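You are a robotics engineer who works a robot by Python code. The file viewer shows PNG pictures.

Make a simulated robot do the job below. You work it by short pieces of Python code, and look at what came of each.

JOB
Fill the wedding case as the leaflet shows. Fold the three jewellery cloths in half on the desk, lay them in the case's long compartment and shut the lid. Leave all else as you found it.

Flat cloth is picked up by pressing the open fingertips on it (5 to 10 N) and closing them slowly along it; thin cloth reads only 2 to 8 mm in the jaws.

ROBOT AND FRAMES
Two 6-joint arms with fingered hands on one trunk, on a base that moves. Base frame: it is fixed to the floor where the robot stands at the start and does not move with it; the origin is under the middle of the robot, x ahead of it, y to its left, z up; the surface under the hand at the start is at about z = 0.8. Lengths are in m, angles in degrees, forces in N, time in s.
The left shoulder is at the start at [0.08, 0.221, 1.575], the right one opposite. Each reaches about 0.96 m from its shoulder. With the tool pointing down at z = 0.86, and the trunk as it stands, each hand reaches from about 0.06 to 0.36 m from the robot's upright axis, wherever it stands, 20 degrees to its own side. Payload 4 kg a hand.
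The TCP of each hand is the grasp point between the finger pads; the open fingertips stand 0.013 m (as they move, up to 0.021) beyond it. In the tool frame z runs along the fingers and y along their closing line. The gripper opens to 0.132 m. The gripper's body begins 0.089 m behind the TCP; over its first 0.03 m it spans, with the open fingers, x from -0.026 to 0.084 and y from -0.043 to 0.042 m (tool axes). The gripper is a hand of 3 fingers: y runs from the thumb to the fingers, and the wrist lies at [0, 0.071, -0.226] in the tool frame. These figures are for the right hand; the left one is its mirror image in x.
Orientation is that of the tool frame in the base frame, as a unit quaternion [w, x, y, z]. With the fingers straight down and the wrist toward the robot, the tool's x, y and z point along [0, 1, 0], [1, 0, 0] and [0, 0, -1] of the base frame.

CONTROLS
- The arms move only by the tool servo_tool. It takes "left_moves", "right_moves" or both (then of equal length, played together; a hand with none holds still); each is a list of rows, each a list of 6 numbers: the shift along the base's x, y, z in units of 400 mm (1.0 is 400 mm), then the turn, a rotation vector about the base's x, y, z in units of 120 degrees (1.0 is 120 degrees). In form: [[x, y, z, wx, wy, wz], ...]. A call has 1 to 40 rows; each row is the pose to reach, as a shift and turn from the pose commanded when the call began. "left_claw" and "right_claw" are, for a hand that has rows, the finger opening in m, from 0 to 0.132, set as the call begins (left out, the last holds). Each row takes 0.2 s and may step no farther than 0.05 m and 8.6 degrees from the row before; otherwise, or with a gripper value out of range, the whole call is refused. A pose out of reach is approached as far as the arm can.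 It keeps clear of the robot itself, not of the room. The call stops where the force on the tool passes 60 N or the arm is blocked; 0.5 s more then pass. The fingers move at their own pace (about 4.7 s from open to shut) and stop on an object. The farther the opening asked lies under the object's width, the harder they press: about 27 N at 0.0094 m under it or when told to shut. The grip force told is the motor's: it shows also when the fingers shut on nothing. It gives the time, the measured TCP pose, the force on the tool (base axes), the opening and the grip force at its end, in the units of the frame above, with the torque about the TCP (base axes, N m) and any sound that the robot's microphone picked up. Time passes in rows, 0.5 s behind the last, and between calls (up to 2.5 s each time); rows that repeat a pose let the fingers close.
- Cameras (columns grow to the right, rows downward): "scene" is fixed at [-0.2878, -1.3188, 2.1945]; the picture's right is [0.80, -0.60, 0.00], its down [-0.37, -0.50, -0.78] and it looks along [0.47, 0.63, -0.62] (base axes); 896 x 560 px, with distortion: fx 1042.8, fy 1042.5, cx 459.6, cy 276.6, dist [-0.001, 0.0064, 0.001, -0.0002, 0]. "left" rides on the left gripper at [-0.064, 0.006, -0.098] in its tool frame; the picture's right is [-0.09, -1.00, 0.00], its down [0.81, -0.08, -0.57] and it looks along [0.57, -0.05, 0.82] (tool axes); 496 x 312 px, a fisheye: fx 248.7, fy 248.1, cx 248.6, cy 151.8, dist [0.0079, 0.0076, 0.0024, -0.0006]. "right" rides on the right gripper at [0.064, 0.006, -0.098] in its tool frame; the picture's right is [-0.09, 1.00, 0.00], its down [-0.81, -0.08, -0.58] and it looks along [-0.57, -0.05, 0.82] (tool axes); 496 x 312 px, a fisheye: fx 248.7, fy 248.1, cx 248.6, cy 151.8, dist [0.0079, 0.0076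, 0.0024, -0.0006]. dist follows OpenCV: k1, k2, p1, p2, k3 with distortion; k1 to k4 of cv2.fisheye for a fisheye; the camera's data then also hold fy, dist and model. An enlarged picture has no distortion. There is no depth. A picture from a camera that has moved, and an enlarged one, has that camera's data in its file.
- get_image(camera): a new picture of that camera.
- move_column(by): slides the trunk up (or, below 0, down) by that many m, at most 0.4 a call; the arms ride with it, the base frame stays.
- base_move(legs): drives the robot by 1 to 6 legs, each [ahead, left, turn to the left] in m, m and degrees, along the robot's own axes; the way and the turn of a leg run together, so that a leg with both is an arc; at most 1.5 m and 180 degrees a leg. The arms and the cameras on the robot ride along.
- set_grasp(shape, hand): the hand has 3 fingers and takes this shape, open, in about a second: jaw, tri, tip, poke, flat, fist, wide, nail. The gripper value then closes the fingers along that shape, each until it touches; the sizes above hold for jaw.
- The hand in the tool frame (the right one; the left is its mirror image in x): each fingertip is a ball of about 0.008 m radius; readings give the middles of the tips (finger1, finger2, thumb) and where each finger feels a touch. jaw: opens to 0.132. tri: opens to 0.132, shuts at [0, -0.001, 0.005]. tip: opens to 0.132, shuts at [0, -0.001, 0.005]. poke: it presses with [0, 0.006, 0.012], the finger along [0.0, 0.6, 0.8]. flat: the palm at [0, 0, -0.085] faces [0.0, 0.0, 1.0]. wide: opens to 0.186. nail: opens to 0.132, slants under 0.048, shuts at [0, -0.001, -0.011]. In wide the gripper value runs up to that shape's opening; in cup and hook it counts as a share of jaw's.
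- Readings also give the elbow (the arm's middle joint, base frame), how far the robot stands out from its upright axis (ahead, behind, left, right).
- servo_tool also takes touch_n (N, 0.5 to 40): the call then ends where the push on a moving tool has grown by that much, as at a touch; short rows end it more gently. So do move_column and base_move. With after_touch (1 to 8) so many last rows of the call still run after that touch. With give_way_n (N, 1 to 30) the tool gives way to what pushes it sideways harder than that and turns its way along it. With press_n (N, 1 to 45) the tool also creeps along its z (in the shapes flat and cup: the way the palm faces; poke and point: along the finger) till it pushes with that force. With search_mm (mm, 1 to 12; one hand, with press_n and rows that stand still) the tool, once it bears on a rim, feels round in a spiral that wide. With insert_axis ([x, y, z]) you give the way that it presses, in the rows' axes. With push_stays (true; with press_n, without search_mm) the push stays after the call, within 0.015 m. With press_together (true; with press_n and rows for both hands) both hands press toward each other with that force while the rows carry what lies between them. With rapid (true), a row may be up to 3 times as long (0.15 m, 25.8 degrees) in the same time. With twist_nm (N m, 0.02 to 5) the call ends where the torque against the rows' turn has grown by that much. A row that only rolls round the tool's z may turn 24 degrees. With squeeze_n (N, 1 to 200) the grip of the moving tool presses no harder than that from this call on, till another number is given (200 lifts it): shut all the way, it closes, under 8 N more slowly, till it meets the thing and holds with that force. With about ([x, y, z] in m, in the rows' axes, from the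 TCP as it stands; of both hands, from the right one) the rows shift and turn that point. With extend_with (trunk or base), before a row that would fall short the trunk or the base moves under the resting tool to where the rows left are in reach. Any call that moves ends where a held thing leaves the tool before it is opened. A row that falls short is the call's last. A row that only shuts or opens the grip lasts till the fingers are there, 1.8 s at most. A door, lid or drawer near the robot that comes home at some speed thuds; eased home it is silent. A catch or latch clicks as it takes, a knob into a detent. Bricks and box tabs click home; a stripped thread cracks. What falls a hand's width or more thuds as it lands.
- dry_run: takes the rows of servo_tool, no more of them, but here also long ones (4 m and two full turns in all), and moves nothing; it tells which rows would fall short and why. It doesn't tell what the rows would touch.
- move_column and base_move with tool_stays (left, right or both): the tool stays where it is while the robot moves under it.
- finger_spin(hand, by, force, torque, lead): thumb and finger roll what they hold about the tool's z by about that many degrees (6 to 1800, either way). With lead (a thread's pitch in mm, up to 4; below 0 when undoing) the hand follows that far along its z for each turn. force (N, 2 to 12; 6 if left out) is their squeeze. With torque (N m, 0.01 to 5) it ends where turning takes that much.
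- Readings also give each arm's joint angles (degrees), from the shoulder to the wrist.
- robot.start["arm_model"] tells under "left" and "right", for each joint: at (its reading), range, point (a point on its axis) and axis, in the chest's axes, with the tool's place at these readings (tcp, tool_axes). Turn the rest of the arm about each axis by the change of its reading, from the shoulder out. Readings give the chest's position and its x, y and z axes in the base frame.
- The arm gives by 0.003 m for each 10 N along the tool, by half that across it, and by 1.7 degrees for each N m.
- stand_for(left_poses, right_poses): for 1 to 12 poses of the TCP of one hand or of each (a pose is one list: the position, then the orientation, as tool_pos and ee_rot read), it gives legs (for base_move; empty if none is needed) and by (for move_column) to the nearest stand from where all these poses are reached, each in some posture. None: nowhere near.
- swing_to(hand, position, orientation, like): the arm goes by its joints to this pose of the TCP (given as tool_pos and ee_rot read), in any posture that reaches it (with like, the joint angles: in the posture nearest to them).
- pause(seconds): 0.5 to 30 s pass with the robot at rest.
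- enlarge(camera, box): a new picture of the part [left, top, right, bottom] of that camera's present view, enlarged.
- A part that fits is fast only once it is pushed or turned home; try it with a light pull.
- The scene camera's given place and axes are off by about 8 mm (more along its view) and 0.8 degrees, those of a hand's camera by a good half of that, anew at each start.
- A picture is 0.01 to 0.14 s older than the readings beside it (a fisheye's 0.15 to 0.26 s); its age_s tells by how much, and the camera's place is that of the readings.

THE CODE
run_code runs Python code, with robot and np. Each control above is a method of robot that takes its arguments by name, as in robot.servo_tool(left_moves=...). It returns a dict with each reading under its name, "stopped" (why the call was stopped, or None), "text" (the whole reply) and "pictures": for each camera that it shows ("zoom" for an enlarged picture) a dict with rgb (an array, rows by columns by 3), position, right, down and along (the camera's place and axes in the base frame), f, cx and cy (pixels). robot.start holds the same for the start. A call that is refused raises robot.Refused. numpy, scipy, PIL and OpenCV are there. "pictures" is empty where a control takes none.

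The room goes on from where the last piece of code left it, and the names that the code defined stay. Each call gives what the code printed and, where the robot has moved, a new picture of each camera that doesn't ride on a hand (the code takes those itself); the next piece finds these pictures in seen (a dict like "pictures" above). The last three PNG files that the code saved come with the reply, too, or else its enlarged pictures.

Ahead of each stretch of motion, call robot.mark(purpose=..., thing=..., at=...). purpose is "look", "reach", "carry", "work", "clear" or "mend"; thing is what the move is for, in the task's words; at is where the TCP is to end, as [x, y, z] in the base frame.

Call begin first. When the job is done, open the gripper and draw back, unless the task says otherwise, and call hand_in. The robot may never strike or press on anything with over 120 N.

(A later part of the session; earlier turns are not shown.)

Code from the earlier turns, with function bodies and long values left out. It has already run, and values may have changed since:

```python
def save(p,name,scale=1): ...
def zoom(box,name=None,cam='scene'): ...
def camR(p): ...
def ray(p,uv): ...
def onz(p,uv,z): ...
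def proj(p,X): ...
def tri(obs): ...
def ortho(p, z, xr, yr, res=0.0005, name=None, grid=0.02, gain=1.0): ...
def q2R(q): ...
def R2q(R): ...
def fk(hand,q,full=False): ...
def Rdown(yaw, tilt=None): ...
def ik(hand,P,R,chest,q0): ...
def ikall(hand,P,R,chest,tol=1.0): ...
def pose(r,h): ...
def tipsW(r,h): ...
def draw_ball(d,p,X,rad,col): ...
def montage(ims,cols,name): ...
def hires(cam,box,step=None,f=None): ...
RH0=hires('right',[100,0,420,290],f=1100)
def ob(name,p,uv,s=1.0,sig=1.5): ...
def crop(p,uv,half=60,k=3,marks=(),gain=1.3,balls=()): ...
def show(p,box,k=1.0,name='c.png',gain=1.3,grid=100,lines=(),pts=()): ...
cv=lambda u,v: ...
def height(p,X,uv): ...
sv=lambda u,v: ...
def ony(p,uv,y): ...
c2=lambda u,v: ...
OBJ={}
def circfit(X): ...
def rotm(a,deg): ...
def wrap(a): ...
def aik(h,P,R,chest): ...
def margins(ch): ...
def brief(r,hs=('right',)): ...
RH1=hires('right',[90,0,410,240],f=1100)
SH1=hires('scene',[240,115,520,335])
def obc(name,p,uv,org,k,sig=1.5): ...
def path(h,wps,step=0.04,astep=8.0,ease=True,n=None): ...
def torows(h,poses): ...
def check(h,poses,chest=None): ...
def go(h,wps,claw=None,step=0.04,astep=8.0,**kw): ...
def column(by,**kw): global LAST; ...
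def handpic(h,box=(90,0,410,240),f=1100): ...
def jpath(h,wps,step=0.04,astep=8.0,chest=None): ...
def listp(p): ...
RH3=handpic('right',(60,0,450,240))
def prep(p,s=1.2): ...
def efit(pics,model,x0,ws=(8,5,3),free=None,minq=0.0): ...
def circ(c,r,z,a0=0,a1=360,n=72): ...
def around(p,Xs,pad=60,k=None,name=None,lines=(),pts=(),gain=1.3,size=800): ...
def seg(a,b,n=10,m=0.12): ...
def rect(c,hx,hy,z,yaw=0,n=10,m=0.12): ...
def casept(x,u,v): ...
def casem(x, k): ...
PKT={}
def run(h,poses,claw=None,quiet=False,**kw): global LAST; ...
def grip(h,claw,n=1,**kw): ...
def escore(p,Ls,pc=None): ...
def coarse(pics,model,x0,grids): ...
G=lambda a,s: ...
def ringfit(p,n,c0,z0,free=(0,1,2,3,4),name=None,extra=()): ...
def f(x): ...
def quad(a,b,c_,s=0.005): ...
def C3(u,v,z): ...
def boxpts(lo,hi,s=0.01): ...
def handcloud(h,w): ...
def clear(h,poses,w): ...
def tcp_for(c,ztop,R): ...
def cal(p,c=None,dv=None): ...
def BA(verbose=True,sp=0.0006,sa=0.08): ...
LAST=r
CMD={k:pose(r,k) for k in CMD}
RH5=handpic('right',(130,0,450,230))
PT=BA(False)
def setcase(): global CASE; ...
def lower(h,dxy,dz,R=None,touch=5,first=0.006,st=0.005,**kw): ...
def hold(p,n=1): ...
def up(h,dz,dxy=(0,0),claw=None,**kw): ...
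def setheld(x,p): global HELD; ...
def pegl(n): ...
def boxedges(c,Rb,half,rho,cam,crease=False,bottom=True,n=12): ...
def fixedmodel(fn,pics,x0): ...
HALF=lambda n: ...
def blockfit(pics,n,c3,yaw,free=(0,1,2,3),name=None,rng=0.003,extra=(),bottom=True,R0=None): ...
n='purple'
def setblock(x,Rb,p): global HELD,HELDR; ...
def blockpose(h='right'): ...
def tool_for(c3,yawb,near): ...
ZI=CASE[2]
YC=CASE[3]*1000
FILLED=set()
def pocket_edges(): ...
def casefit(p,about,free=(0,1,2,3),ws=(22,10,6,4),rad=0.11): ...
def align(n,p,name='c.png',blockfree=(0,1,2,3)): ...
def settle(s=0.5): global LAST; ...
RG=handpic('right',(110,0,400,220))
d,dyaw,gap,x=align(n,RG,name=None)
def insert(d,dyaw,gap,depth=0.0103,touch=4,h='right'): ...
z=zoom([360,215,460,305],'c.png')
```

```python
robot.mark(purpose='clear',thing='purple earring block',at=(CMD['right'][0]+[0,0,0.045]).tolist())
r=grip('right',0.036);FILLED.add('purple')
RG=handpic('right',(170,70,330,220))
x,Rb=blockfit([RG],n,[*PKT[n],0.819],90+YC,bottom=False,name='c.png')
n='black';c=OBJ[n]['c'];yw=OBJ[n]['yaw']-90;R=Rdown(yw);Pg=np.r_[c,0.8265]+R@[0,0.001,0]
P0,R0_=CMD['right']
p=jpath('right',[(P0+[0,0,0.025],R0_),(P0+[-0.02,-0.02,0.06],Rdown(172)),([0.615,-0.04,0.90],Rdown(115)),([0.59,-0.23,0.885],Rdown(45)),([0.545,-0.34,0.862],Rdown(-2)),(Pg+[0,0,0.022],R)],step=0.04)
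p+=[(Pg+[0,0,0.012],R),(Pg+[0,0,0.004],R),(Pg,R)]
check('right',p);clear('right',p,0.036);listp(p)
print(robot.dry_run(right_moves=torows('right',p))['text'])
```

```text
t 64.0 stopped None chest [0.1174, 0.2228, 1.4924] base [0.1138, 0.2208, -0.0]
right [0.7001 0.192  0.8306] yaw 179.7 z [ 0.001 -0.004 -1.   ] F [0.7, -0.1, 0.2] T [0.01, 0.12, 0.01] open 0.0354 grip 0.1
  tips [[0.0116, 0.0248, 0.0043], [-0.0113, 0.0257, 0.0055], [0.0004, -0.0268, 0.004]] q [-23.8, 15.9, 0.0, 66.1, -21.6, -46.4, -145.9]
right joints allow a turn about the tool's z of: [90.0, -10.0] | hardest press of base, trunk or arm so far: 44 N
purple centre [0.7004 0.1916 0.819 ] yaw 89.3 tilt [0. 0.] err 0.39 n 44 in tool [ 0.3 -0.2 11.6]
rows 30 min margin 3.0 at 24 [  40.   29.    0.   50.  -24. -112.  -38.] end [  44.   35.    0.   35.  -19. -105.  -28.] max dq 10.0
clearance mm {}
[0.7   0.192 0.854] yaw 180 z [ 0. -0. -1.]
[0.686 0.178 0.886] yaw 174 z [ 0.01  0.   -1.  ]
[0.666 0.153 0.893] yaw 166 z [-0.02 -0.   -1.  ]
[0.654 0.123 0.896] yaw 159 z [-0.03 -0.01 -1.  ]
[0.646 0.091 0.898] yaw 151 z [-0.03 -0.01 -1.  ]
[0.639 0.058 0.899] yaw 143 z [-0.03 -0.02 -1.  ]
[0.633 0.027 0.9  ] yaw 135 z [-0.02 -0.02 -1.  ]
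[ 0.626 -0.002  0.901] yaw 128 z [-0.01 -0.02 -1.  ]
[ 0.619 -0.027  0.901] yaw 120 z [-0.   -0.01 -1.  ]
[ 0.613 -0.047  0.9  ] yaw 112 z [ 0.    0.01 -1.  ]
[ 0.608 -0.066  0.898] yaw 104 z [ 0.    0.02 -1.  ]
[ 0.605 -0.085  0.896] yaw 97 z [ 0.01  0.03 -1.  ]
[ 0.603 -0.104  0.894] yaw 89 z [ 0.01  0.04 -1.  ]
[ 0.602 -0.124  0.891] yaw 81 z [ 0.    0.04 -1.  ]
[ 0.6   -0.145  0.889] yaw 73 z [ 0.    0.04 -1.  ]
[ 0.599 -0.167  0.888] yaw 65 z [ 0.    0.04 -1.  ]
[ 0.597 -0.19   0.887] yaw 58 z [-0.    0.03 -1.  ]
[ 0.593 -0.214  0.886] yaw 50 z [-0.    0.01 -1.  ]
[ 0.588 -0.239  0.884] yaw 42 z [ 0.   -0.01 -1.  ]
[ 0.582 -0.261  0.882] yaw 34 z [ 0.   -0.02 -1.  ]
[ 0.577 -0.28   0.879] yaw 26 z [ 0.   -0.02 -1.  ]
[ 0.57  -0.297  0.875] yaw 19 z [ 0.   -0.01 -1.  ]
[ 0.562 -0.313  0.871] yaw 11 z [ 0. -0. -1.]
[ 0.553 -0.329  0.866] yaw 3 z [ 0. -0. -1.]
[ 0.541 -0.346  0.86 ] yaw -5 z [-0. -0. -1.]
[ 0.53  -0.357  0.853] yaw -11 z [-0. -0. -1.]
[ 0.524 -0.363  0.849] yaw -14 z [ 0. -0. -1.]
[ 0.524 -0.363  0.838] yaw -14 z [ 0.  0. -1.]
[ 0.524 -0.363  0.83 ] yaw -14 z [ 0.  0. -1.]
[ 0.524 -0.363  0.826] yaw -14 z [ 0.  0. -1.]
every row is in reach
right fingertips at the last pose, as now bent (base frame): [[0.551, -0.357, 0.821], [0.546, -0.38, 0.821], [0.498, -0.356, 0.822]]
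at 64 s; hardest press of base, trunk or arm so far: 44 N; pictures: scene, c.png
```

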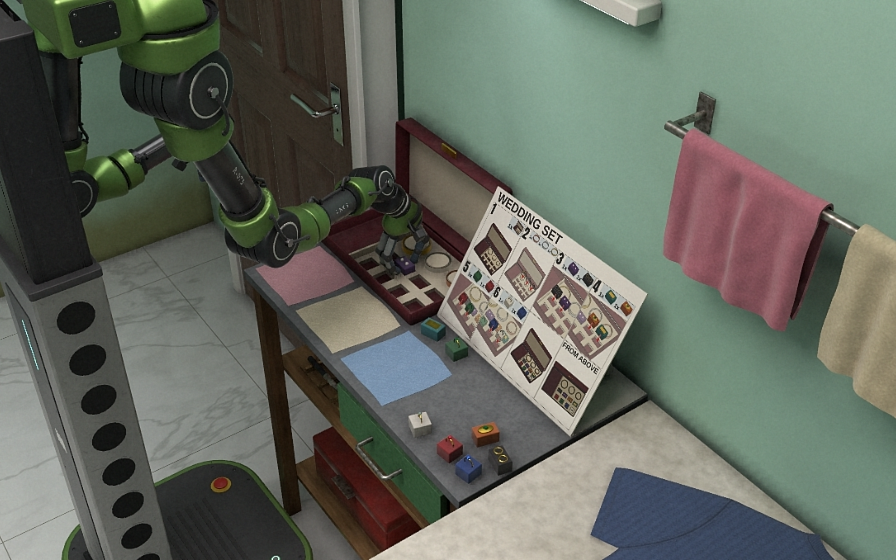

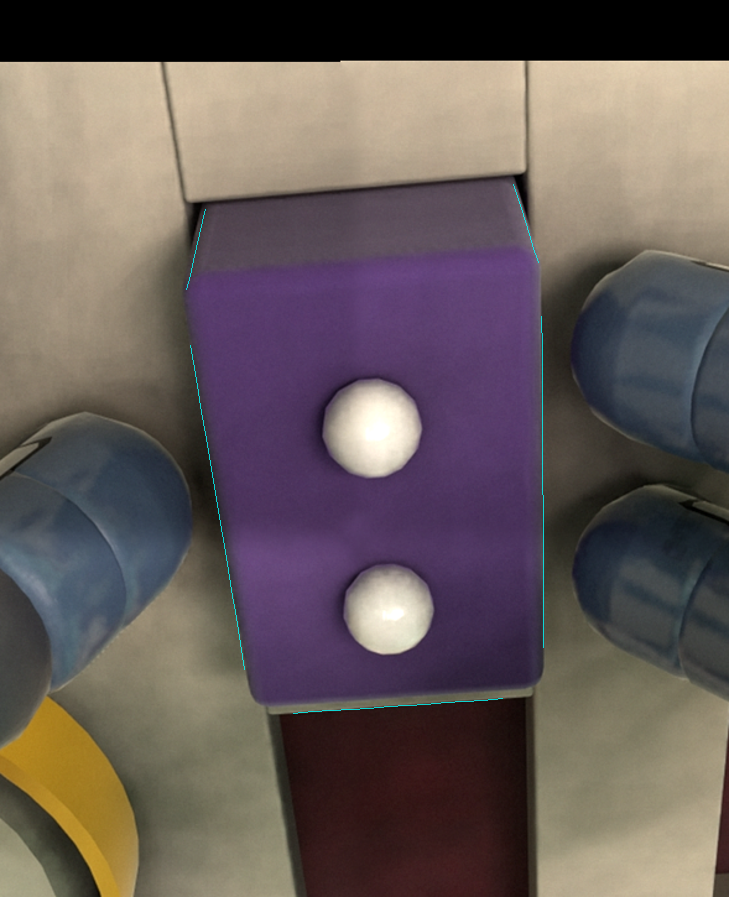

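```python
robot.mark(purpose='reach',thing='black earring block',at=Pg.tolist())
r=run('right',p[:-3]);settle()
RG=handpic('right',(130,50,370,220))
bl=rect(OBJ['blue']['c'],.017,.017,0.826,OBJ['blue']['yaw'])
x,Rb=blockfit([RG],n,[*c,0.813],OBJ[n]['yaw'],free=(0,1,3),name='c.png');print(c)
```

```text
t 70.5 stopped None chest [0.1172, 0.2206, 1.4924] base [0.1138, 0.2208, -0.0]
right [ 0.5237 -0.3633  0.8486] yaw -14.2 z [-0.004 -0.001 -1.   ] F [0.3, 0.0, 0.0] T [0.01, 0.04, 0.0] open 0.0361 grip 0.1
  tips [[0.0119, 0.0258, 0.0047], [-0.0113, 0.0257, 0.0055], [0.0004, -0.0268, 0.004]] q [43.9, 30.9, 0.0, 46.0, -20.1, -111.7, -31.2]
right joints allow a turn about the tool's z of: [200.0, -140.0] | hardest press of base, trunk or arm so far: 44 N
black centre [ 0.5238 -0.362   0.813 ] yaw 76.1 tilt [0. 0.] err 0.44 n 53 in tool [ 1.1 -0.  35.5]
[ 0.52290358 -0.36274221]
at 71 s; hardest press of base, trunk or arm so far: 44 N; pictures: scene, c.png
```

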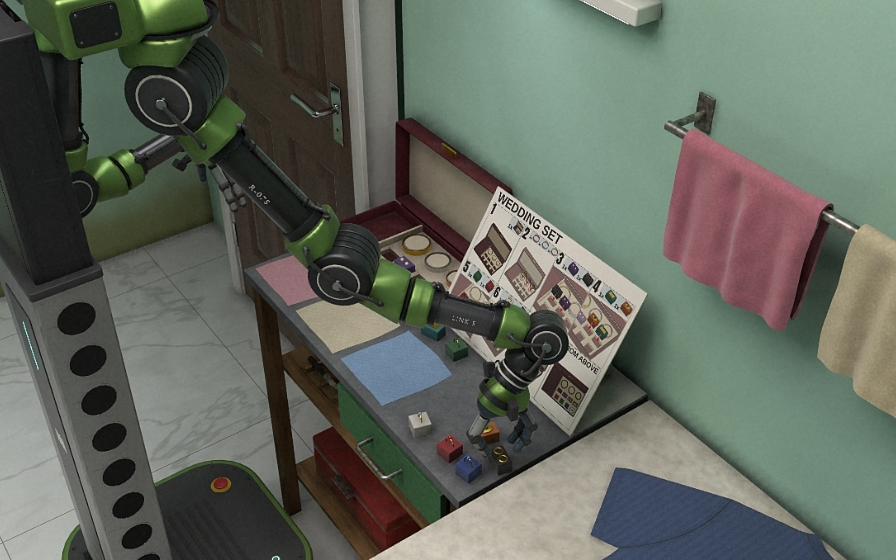

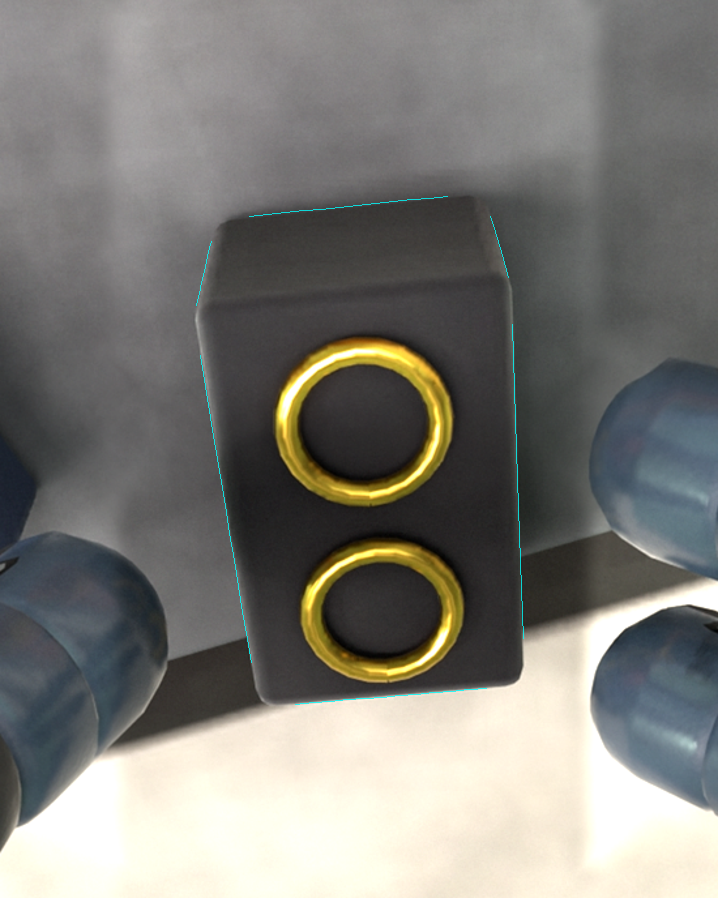

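```python
R=Rdown(x[3]*1000-90);Pg=np.r_[x[:2],0.8262]+R@[-0.0005,0.0012,0]
r=run('right',[(Pg+[0,0,dz],R) for dz in (0.016,0.008,0.003,0)])
r=grip('right',0.0,squeeze_n=8)
RG=handpic('right',(130,50,370,220))
x,Rb=blockfit([RG],n,[*x[:2],0.813],x[3]*1000,free=(0,1,2,3),name='c.png')
```

```text
t 72.1 stopped None chest [0.1173, 0.2206, 1.4924] base [0.1138, 0.2208, -0.0]
right [ 0.5249 -0.3619  0.8263] yaw -14.2 z [ 0.001 -0.002 -1.   ] F [0.4, -0.2, 0.2] T [0.01, 0.06, 0.0] open 0.0361 grip 0.0
  tips [[0.0119, 0.0258, 0.0047], [-0.0113, 0.0257, 0.0055], [0.0004, -0.0268, 0.004]] q [43.7, 33.1, 0.0, 38.2, -19.3, -106.3, -29.0]
right joints allow a turn about the tool's z of: [210.0, -140.0] | hardest press of base, trunk or arm so far: 44 N
t 73.4 stopped None chest [0.1173, 0.2206, 1.4924] base [0.1138, 0.2208, -0.0]
right [ 0.525  -0.3622  0.8261] yaw -14.2 z [ 0.002 -0.003 -1.   ] F [0.4, -0.3, 0.3] T [0.06, 0.06, -0.01] open 0.0265 grip 8.6
  tips [[0.0123, 0.0209, 0.0054], [-0.0117, 0.0209, 0.0047], [0.0002, -0.0203, 0.0027]] q [43.7, 33.1, 0.0, 38.1, -19.3, -106.2, -29.0]
right joints allow a turn about the tool's z of: [210.0, -140.0] | hardest press of base, trunk or arm so far: 44 N
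black centre [ 0.5253 -0.3626  0.8135] yaw 76.2 tilt [0. 0.] err 0.77 n 46 in tool [-0.3  0.3 12.6]
at 73 s; hardest press of base, trunk or arm so far: 44 N; pictures: scene, c.png
```

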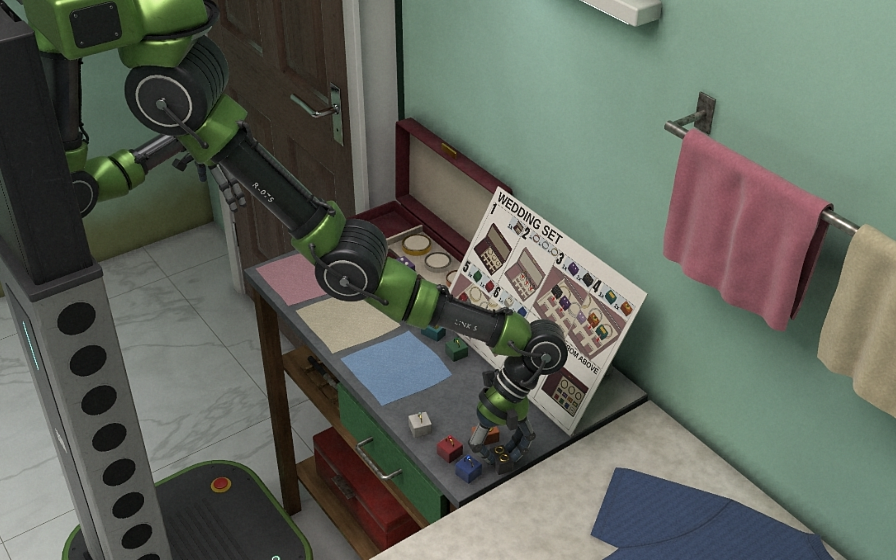

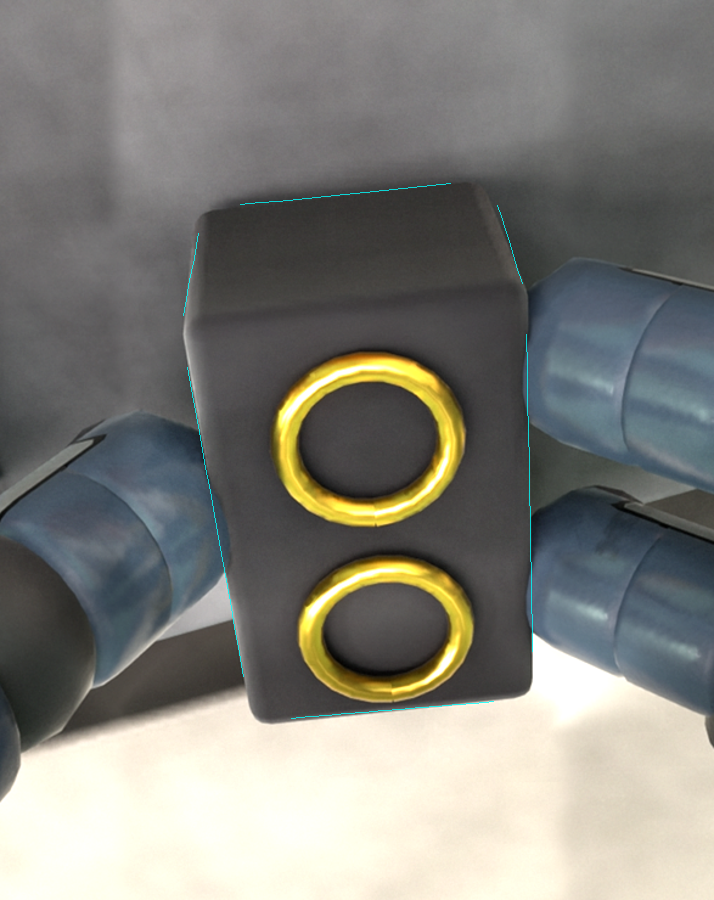

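```python
setblock(x,Rb,RG);P0,R0_=CMD['right']
Pt,R=tool_for([*PKT[n],ZI+0.013+0.008],90+YC,180)
p=jpath('right',[(P0+[0.002,0,0.022],R0_),([0.562,-0.355,0.868],Rdown(0)),([0.595,-0.25,0.892],Rdown(42)),([0.61,-0.02,0.90],Rdown(112)),([0.665,0.20,0.89],Rdown(167)),(Pt+[0,0,0.015],R),(Pt,R)],step=0.04)
check('right',p);clear('right',p,0.03);listp(p[:8]);listp(p[-7:])
t=robot.dry_run(right_moves=torows('right',p))['text'];print(t)
if 'fall short' not in t:
    robot.mark(purpose='carry',thing='black earring block',at=(Pt-[0,0,0.018]).tolist())
    r=run('right',p);settle()
    RG=handpic('right',(110,0,400,220))
    d,dyaw,gap,x=align(n,RG)
    z=zoom([345,205,445,295]);z['cam']='scene';xs,_=blockfit([z],n,x[:3],x[3]*1000,free=(0,1,3),rng=0.002,name='c2.png');print(PKT[n],PKT[n]-xs[:2])
```

```text
rows 27 min margin 4.1 at 0 [  43.   31.    0.   44.  -20. -111.  -30.] end [ -30.   21.    0.   62.  -25.  -50. -138.] max dq 9.0
clearance mm {}
[ 0.527 -0.362  0.848] yaw -14 z [ 0. -0. -1.]
[ 0.547 -0.361  0.861] yaw -6 z [ 0.01 -0.   -1.  ]
[ 0.565 -0.352  0.869] yaw 2 z [-0.  0. -1.]
[ 0.576 -0.339  0.873] yaw 10 z [-0.01  0.01 -1.  ]
[ 0.584 -0.323  0.878] yaw 17 z [-0.01 -0.   -1.  ]
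[ 0.589 -0.304  0.883] yaw 25 z [-0.   -0.01 -1.  ]
[ 0.592 -0.281  0.888] yaw 33 z [-0.   -0.01 -1.  ]
[ 0.594 -0.254  0.892] yaw 41 z [ 0. -0. -1.]
[0.634 0.097 0.897] yaw 143 z [-0.02 -0.02 -1.  ]
[0.641 0.131 0.895] yaw 151 z [-0.02 -0.01 -1.  ]
[0.65  0.165 0.892] yaw 158 z [-0.01 -0.01 -1.  ]
[0.663 0.197 0.89 ] yaw 166 z [-0. -0. -1.]
[0.686 0.228 0.884] yaw 174 z [ 0.  0. -1.]
[0.701 0.248 0.867] yaw 179 z [-0.  0. -1.]
[0.701 0.249 0.85 ] yaw 179 z [-0.  0. -1.]
every row is in reach
right fingertips at the last pose, as now bent (base frame): [[0.68, 0.237, 0.845], [0.68, 0.261, 0.845], [0.721, 0.248, 0.847]]
t 79.9 stopped None chest [0.1174, 0.2231, 1.4924] base [0.1138, 0.2208, -0.0]
right [0.7009 0.249  0.8499] yaw 179.1 z [-0.003  0.    -1.   ] F [0.3, 0.1, -0.2] T [-0.01, 0.07, 0.01] open 0.0267 grip 8.3
  tips [[0.0118, 0.0209, 0.0052], [-0.0117, 0.0209, 0.0047], [0.0002, -0.0203, 0.0027]] q [-29.7, 20.0, 0.0, 63.4, -25.1, -50.4, -139.0]
right joints allow a turn about the tool's z of: [80.0, -20.0] | hardest press of base, trunk or arm so far: 44 N
black centre [0.701  0.2506 0.8376] yaw -90.4 tilt [0. 0.] err 0.48 n 53 in tool [-1.7 -0.1 12.2]
case offset mm [ 0.76 -0.06 -0.54] yaw -0.00 err 0.46 n 86
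shift mm [ 0.37 -1.78] dyaw -0.34 gap mm 8.8
black centre [0.7012 0.2508 0.8376] yaw -90.6 tilt [0. 0.] err 0.47 n 52
[0.70059836 0.24884347] [-0.00058929 -0.00194917]
at 80 s; hardest press of base, trunk or arm so far: 44 N; pictures: scene, c.png, c2.png
```

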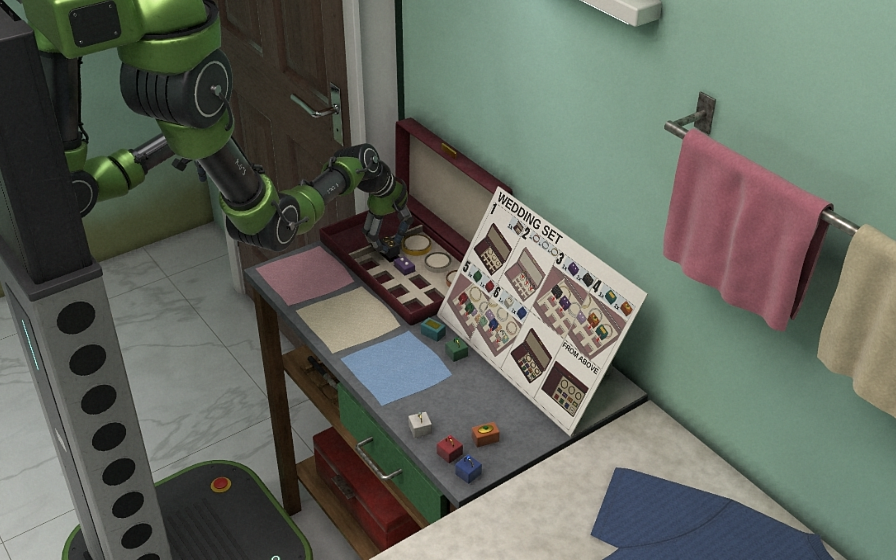

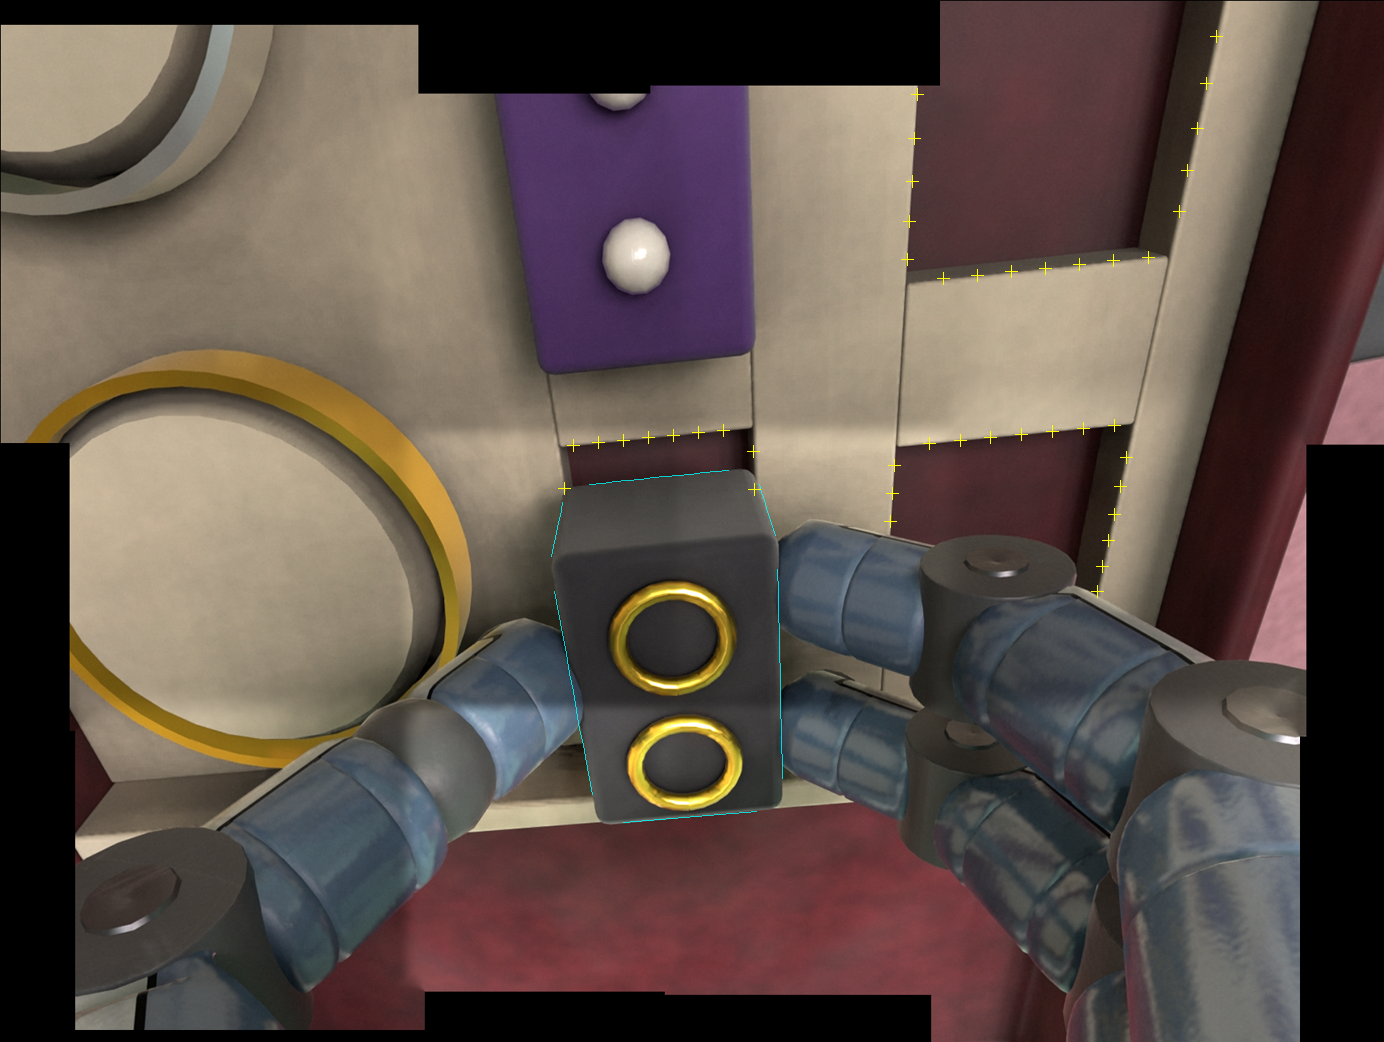

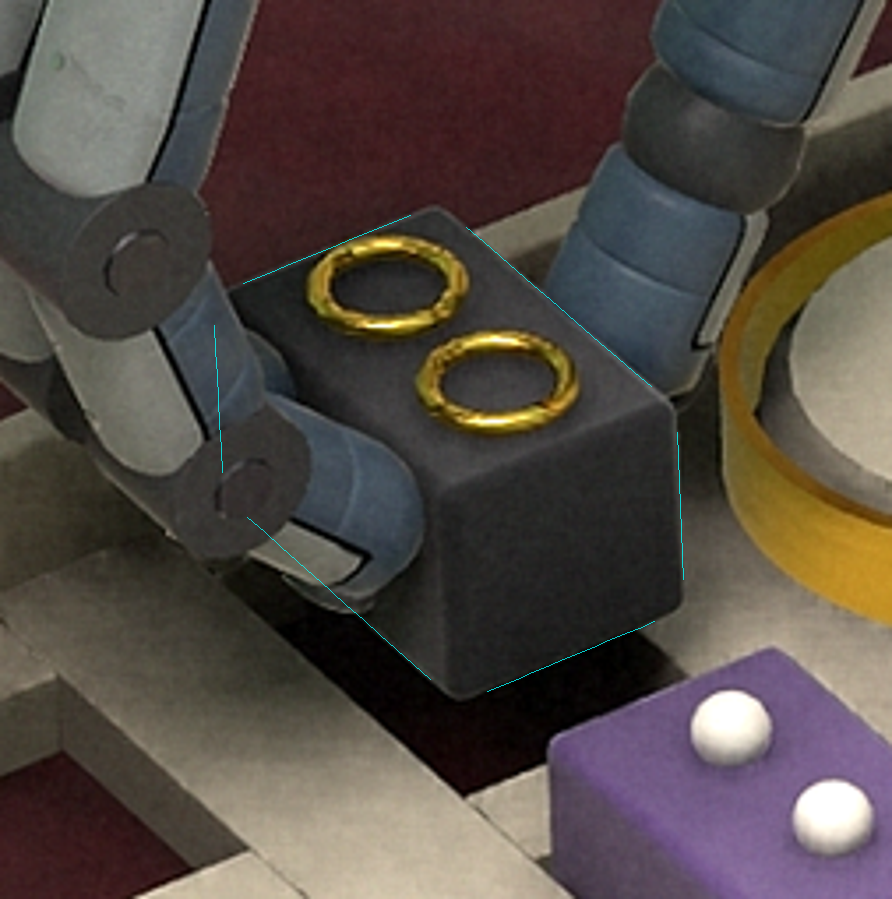

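```python
r=insert([0.00015,-0.0016],-0.25,gap)
if not r['stopped']:
    robot.mark(purpose='clear',thing='black earring block',at=(CMD['right'][0]+[0,0,0.045]).tolist())
    r=grip('right',0.033);FILLED.add(n)
RG=handpic('right',(130,50,370,220));save(RG,'c.png',0.8)
z=zoom([345,205,445,295],'c2.png')
```

```text
t 81.9 stopped None chest [0.1174, 0.2231, 1.4924] base [0.1138, 0.2208, -0.0]
right [0.7009 0.2473 0.8313] yaw 179.1 z [-0.003  0.    -1.   ] F [0.4, -0.2, 0.7] T [-0.02, 0.11, 0.0] open 0.0253 grip 8.3
  tips [[0.0118, 0.0209, 0.0052], [-0.012, 0.0207, 0.0055], [-0.001, -0.0211, 0.0038]] q [-29.6, 20.9, 0.0, 59.0, -26.4, -47.2, -137.1]
right joints allow a turn about the tool's z of: [70.0, -20.0] | hardest press of base, trunk or arm so far: 44 N
in the pocket by mm 9.7
t 83.1 stopped None chest [0.117, 0.2231, 1.4924] base [0.1138, 0.2208, -0.0]
right [0.7007 0.2471 0.8308] yaw 179.1 z [-0.003  0.    -1.   ] F [-1.3, 0.2, 0.2] T [0.0, 0.04, 0.01] open 0.0322 grip 0.2
  tips [[0.0122, 0.0231, 0.005], [-0.0119, 0.0232, 0.0058], [0.0001, -0.0246, 0.0043]] q [-29.5, 20.9, 0.0, 58.9, -26.4, -47.0, -137.0]
right joints allow a turn about the tool's z of: [70.0, -20.0] | hardest press of base, trunk or arm so far: 44 N
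at 83 s; hardest press of base, trunk or arm so far: 44 N; pictures: scene, c.png, c2.png
```

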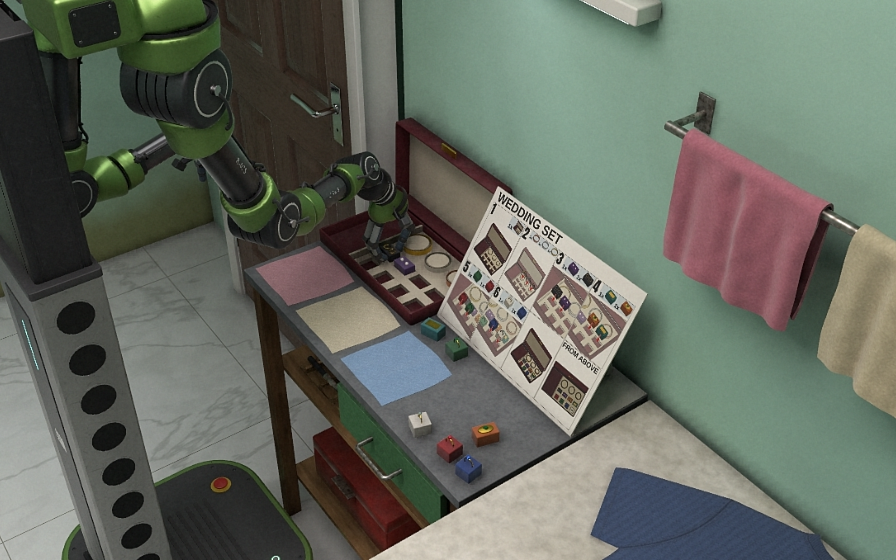

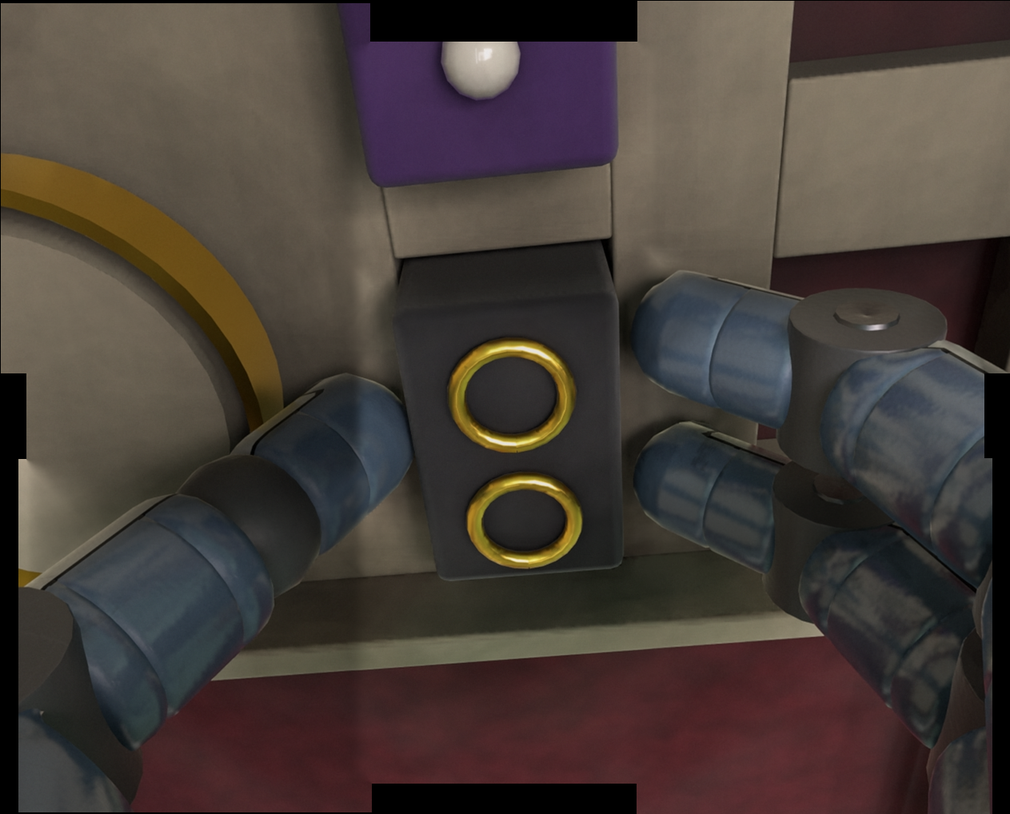

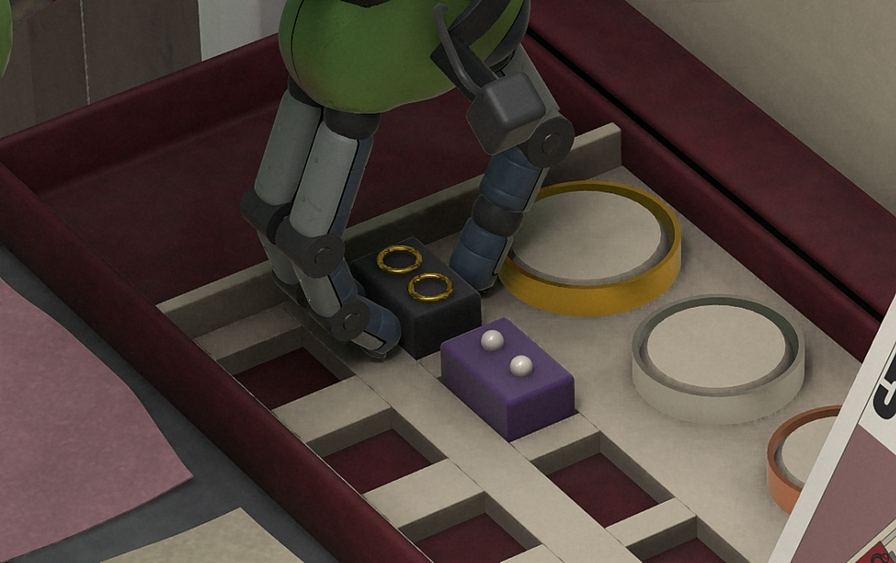

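```python
z['cam']='scene';P,R=CMD['right']
X,e=tri([(cal(RG),(868/.8,316/.8)),(cal(z),(350,321))]);print('finger distal joint cap',np.round((X-P)@R*1000,1),e)
def onplane(p,uv,o,nrm):
    d=ray(p,uv)[0];c0=np.array(p['position']);return c0+d*((o-c0)@nrm)/(d@nrm)
xo=((X-P)@R)[0]
for nm,uv,xx in (('pip',(322,256),xo+.0005),('thumb mcp',(552,146),0.012),('thumb ip (centre)',(497,216),0.0),('thumb tip',(472,272),0)):
    print(nm,np.round((onplane(cal(z),uv,P+R[:,0]*xx,R[:,0])-P)@R*1000,1))
LP=np.array([PT[k] for k in ('lf','lw','lb','lg','lr','lo','lA','lC')]);A=np.c_[np.ones(len(LP)),LP[:,1],LP[:,2]-0.8];co=np.linalg.lstsq(A,LP[:,0],rcond=None)[0];print(co)
# leaflet's frame corner near the teal block, from scene and hand view
print(tri([(cal(SH1),(480+1307/1.7,480+1364/1.7)),(cal(RH1),(815/.8,790/.8))]))
print(onz(cal(RH1),[(807/.8,790/.8),(829/.8,1100/.8)],0.8025),onz(cal(SH1),(480+1267/1.7,480+1368/1.7),0.8025))
```

```text
finger distal joint cap [ 19.1  39.2 -11.5] [np.float64(0.0004474135773389231), np.float64(0.0004474135773392493)]
pip [ 19.6  49.6 -44.4]
thumb mcp [ 12.  -50.  -45.2]
thumb ip (centre) [  0.  -33.9 -14.7]
thumb tip [ -0.  -22.7   4.9]
[0.6679997  0.01212451 0.56713743]
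(array([0.67313696, 0.02079226, 0.81291866]), [np.float64(0.00037028638179892483), np.float64(0.00037028638179887637)])
[[ 0.6706642   0.01277968  0.8025    ]
 [ 0.66800866 -0.16498405  0.8025    ]] [[0.67287302 0.03463567 0.8025    ]]
at 83 s; hardest press of base, trunk or arm so far: 44 N; pictures: none, as the robot has not moved
```

```python
r=column(0.05)
n='teal';c=OBJ[n]['c'];yw=OBJ[n]['yaw']-90;R=Rdown(yw);Pg=np.r_[c,0.8262]+R@[0.002,-0.0015,0]
p=jpath('right',[([0.655,0.16,0.887],Rdown(135)),([0.625,0.06,0.878],Rdown(75,[0,-5,0])),([0.627,0.005,0.86],Rdown(30,[0,-2,0])),(Pg+[0,0,0.022],R)],step=0.04)
check('right',p);clear('right',p+[(Pg,R)],0.035);listp(p)
t=robot.dry_run(right_moves=torows('right',p+[(Pg,R)]))['text'];print(t)
```

```text
t 84.5 stopped None chest [0.1178, 0.2232, 1.5424] base [0.1138, 0.2208, -0.0]
right [0.7016 0.2474 0.8804] yaw 179.1 z [-0.003  0.    -1.   ] F [-0.3, 0.0, -0.2] T [0.0, -0.05, -0.01] open 0.0338 grip 0.1
  tips [[0.011, 0.0242, 0.0048], [-0.0118, 0.0248, 0.0054], [0.0001, -0.0254, 0.0041]] q [-29.6, 21.0, 0.0, 58.7, -26.5, -46.9, -137.0]
hardest press of base, trunk or arm so far: 44 N
rows 22 min margin 4.2 at 19 [  -3.   21.    0.   54.  -15. -111.  -22.] end [  -1.   25.    0.   46.  -10. -110.  -14.] max dq 7.0
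clearance mm {'wrist/leaflet': (22, 22), 'fingers/leaflet': (7, 22)}
[0.694 0.236 0.881] yaw 174 z [-0.01 -0.01 -1.  ]
[0.684 0.218 0.883] yaw 167 z [-0.02 -0.02 -1.  ]
[0.676 0.201 0.885] yaw 159 z [-0.02 -0.02 -1.  ]
[0.669 0.185 0.887] yaw 151 z [-0.01 -0.02 -1.  ]
[0.662 0.171 0.888] yaw 143 z [-0.   -0.01 -1.  ]
[0.655 0.16  0.887] yaw 135 z [ 0. -0. -1.]
[0.648 0.15  0.885] yaw 127 z [ 0.    0.01 -1.  ]
[0.643 0.139 0.882] yaw 119 z [ 0.01  0.03 -1.  ]
[0.638 0.126 0.881] yaw 112 z [ 0.01  0.03 -1.  ]
[0.633 0.113 0.879] yaw 104 z [ 0.02  0.03 -1.  ]
[0.63  0.099 0.878] yaw 96 z [ 0.04  0.03 -1.  ]
[0.627 0.084 0.878] yaw 88 z [ 0.05  0.02 -1.  ]
[0.625 0.07  0.878] yaw 80 z [ 0.07  0.01 -1.  ]
[0.625 0.055 0.878] yaw 72 z [ 0.09 -0.01 -1.  ]
[0.624 0.043 0.876] yaw 65 z [ 0.1  -0.01 -1.  ]
[0.623 0.032 0.873] yaw 57 z [ 0.09 -0.02 -1.  ]
[0.622 0.024 0.87 ] yaw 49 z [ 0.07 -0.01 -1.  ]
[0.623 0.016 0.866] yaw 41 z [ 0.05 -0.01 -1.  ]
[0.625 0.008 0.862] yaw 33 z [ 0.04 -0.   -1.  ]
[0.629 0.001 0.857] yaw 25 z [ 0.03 -0.   -1.  ]
[ 0.631 -0.004  0.851] yaw 19 z [ 0.01 -0.   -1.  ]
[ 0.631 -0.006  0.848] yaw 16 z [ 0. -0. -1.]
every row is in reach
right fingertips at the last pose, as now bent (base frame): [[0.65, 0.011, 0.822], [0.657, -0.012, 0.822], [0.606, -0.013, 0.823]]
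at 84 s; hardest press of base, trunk or arm so far: 44 N; pictures: scene
```

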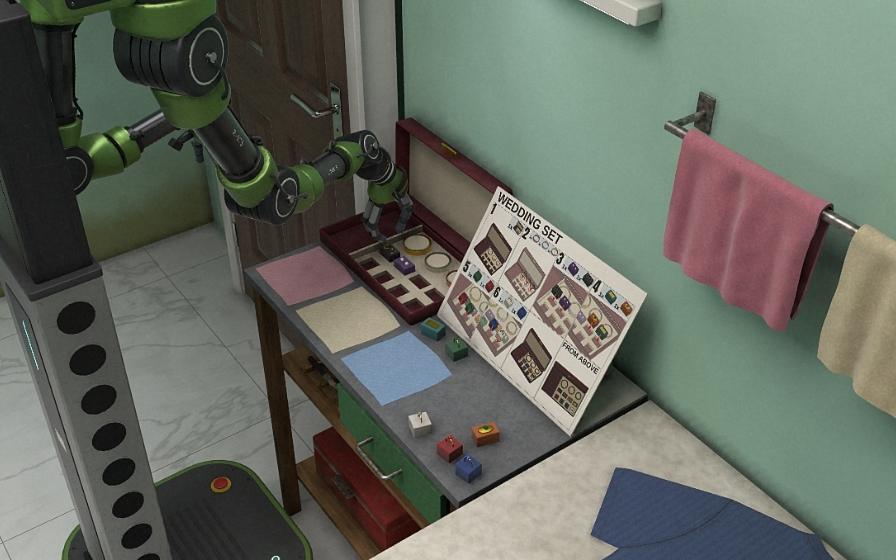

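```python
robot.mark(purpose='reach',thing='teal block',at=Pg.tolist())
r=run('right',p);settle()
RG=handpic('right',(130,50,400,220))
x,Rb=blockfit([RG],n,[*c,0.813],OBJ[n]['yaw'],free=(0,1,3),name='c.png',extra=[seg([0.669+0.0014,-0.04,0.8025],[0.669+0.0014,0.03,0.8025],10,0)]);print(c)
```

```text
t 89.4 stopped None chest [0.1177, 0.2222, 1.5424] base [0.1138, 0.2208, -0.0]
right [ 0.6305 -0.0068  0.8488] yaw 15.4 z [ 0.    -0.003 -1.   ] F [0.1, 0.8, 0.7] T [-0.1, 0.0, 0.02] open 0.0338 grip 0.0
  tips [[0.011, 0.0242, 0.0048], [-0.0118, 0.0248, 0.0054], [0.0001, -0.0254, 0.0041]] q [-1.2, 24.0, 0.0, 48.3, -9.8, -111.1, -14.4]
right joints allow a turn about the tool's z of: [190.0, -160.0] | hardest press of base, trunk or arm so far: 44 N
teal centre [ 0.6333 -0.0072  0.813 ] yaw 106.4 tilt [0. 0.] err 0.27 n 44 in tool [-1.   2.6 35.5]
[ 0.63316804 -0.00757504]
at 90 s; hardest press of base, trunk or arm so far: 44 N; pictures: scene, c.png
```

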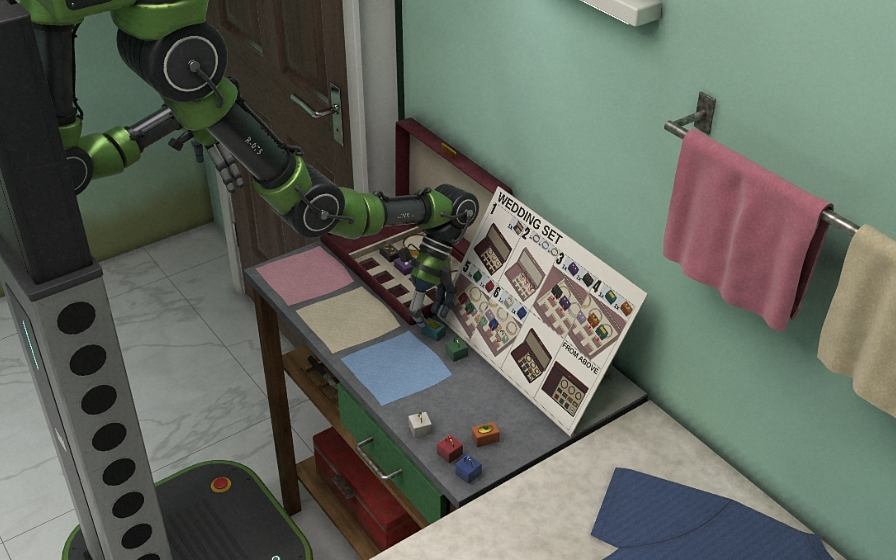

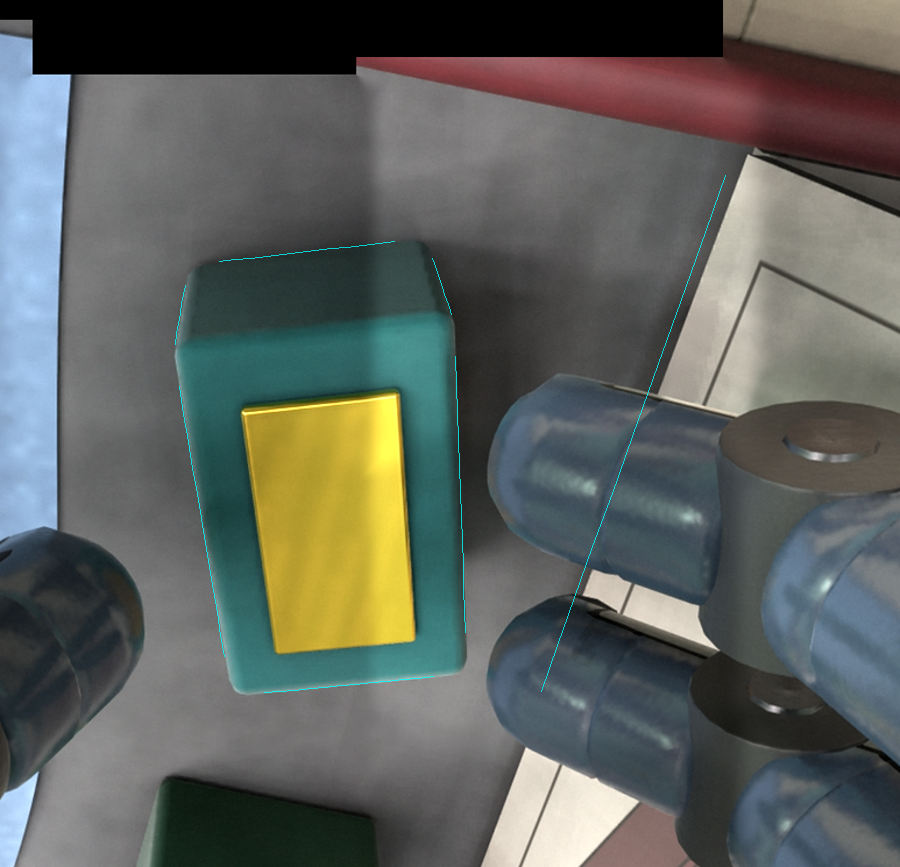

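```python
R=Rdown(x[3]*1000-90);Pg=np.r_[x[:2],0.8262]+R@[0.001,-0.0003,0]
r=run('right',[(Pg+[0,0,dz],R) for dz in (0.018,0.010,0.004,0)])
r=grip('right',0.0,squeeze_n=8)
RG=handpic('right',(170,70,330,220))
x,Rb=blockfit([RG],n,[*x[:2],0.813],x[3]*1000,free=(0,1,2,3),name='c.png')
setblock(x,Rb,RG);P0,R0_=CMD['right']
Pt,R=tool_for([*PKT[n],ZI+0.013+0.008],90+YC,180)
p=jpath('right',[(P0+[0,0,0.02],R0_),([0.628,0.0,0.866],Rdown(32,[0,-3,0])),([0.622,0.035,0.885],Rdown(75,[0,-5,0])),([0.655,0.085,0.888],Rdown(140)),(Pt+[-0.004,0.002,0.022],Rdown(174)),(Pt,R)],step=0.04)
check('right',p);clear('right',p+[(Pt-[0,0,.018],R)],0.03);listp(p)
t=robot.dry_run(right_moves=torows('right',p))['text'];print(t)
```

```text
t 91.1 stopped None chest [0.1178, 0.2222, 1.5424] base [0.1138, 0.2208, -0.0]
right [ 0.6328 -0.0063  0.8257] yaw 16.3 z [-0.001 -0.002 -1.   ] F [0.2, 0.2, 0.3] T [-0.02, 0.02, 0.01] open 0.0338 grip 0.1
  tips [[0.011, 0.0242, 0.0048], [-0.0118, 0.0248, 0.0054], [0.0001, -0.0254, 0.0041]] q [-1.4, 27.8, 0.0, 37.8, -9.9, -104.4, -13.9]
right joints allow a turn about the tool's z of: [190.0, -150.0] | hardest press of base, trunk or arm so far: 44 N
t 92.2 stopped None chest [0.1178, 0.2222, 1.5424] base [0.1138, 0.2208, -0.0]
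right [ 0.6328 -0.0065  0.8262] yaw 16.3 z [-0.001 -0.002 -1.   ] F [0.6, 0.2, 0.5] T [-0.03, 0.09, 0.0] open 0.0269 grip 7.5
  tips [[0.0122, 0.0203, 0.0056], [-0.0128, 0.0212, 0.0051], [-0.0002, -0.0199, 0.003]] q [-1.4, 27.7, 0.0, 38.1, -9.9, -104.5, -14.0]
right joints allow a turn about the tool's z of: [190.0, -150.0] | hardest press of base, trunk or arm so far: 44 N
teal centre [ 0.6335 -0.0073  0.8128] yaw 106.7 tilt [0. 0.] err 0.45 n 52 in tool [-0.9  0.5 13.4]
rows 23 min margin 3.9 at 2 [  -4.   19.    0.   59.  -19. -111.  -28.] end [ -10.   12.    0.   66.  -11.  -39. -163.] max dq 11.0
clearance mm {'cam/leaflet': (24, 23), 'body/leaflet': (15, 23), 'fingers/leaflet': (18, 0)}
[ 0.634 -0.006  0.848] yaw 17 z [ 0.01  0.   -1.  ]
[ 0.634 -0.004  0.86 ] yaw 24 z [ 0.05  0.   -1.  ]
[ 0.628 -0.     0.866] yaw 32 z [ 0.05 -0.   -1.  ]
[0.624 0.004 0.871] yaw 39 z [ 0.06 -0.   -1.  ]
[0.622 0.009 0.875] yaw 47 z [ 0.07 -0.01 -1.  ]
[0.621 0.014 0.88 ] yaw 55 z [ 0.09 -0.02 -1.  ]
[0.622 0.02  0.883] yaw 63 z [ 0.1  -0.03 -0.99]
[0.622 0.029 0.885] yaw 70 z [ 0.1  -0.02 -0.99]
[0.622 0.039 0.885] yaw 78 z [ 0.08  0.01 -1.  ]
[0.622 0.049 0.884] yaw 85 z [ 0.06  0.04 -1.  ]
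[0.624 0.059 0.883] yaw 93 z [ 0.04  0.06 -1.  ]
[0.627 0.067 0.883] yaw 101 z [ 0.03  0.07 -1.  ]
[0.632 0.074 0.883] yaw 109 z [ 0.02  0.08 -1.  ]
[0.637 0.08  0.884] yaw 116 z [ 0.01  0.07 -1.  ]
[0.642 0.084 0.885] yaw 124 z [ 0.    0.06 -1.  ]
[0.648 0.085 0.886] yaw 132 z [-0.    0.04 -1.  ]
[0.654 0.085 0.888] yaw 139 z [-0.  0. -1.]
[0.66  0.083 0.888] yaw 147 z [-0.01 -0.02 -1.  ]
[0.666 0.082 0.886] yaw 154 z [-0.02 -0.03 -1.  ]
[0.673 0.08  0.881] yaw 162 z [-0.03 -0.02 -1.  ]
[0.685 0.078 0.876] yaw 170 z [-0.02 -0.   -1.  ]
[0.698 0.076 0.868] yaw 176 z [ 0.  0. -1.]
[0.699 0.074 0.851] yaw 179 z [ 0.  0. -1.]
every row is in reach
right fingertips at the last pose, as now bent (base frame): [[0.678, 0.063, 0.846], [0.678, 0.087, 0.846], [0.719, 0.075, 0.848]]
at 92 s; hardest press of base, trunk or arm so far: 44 N; pictures: scene, c.png
```

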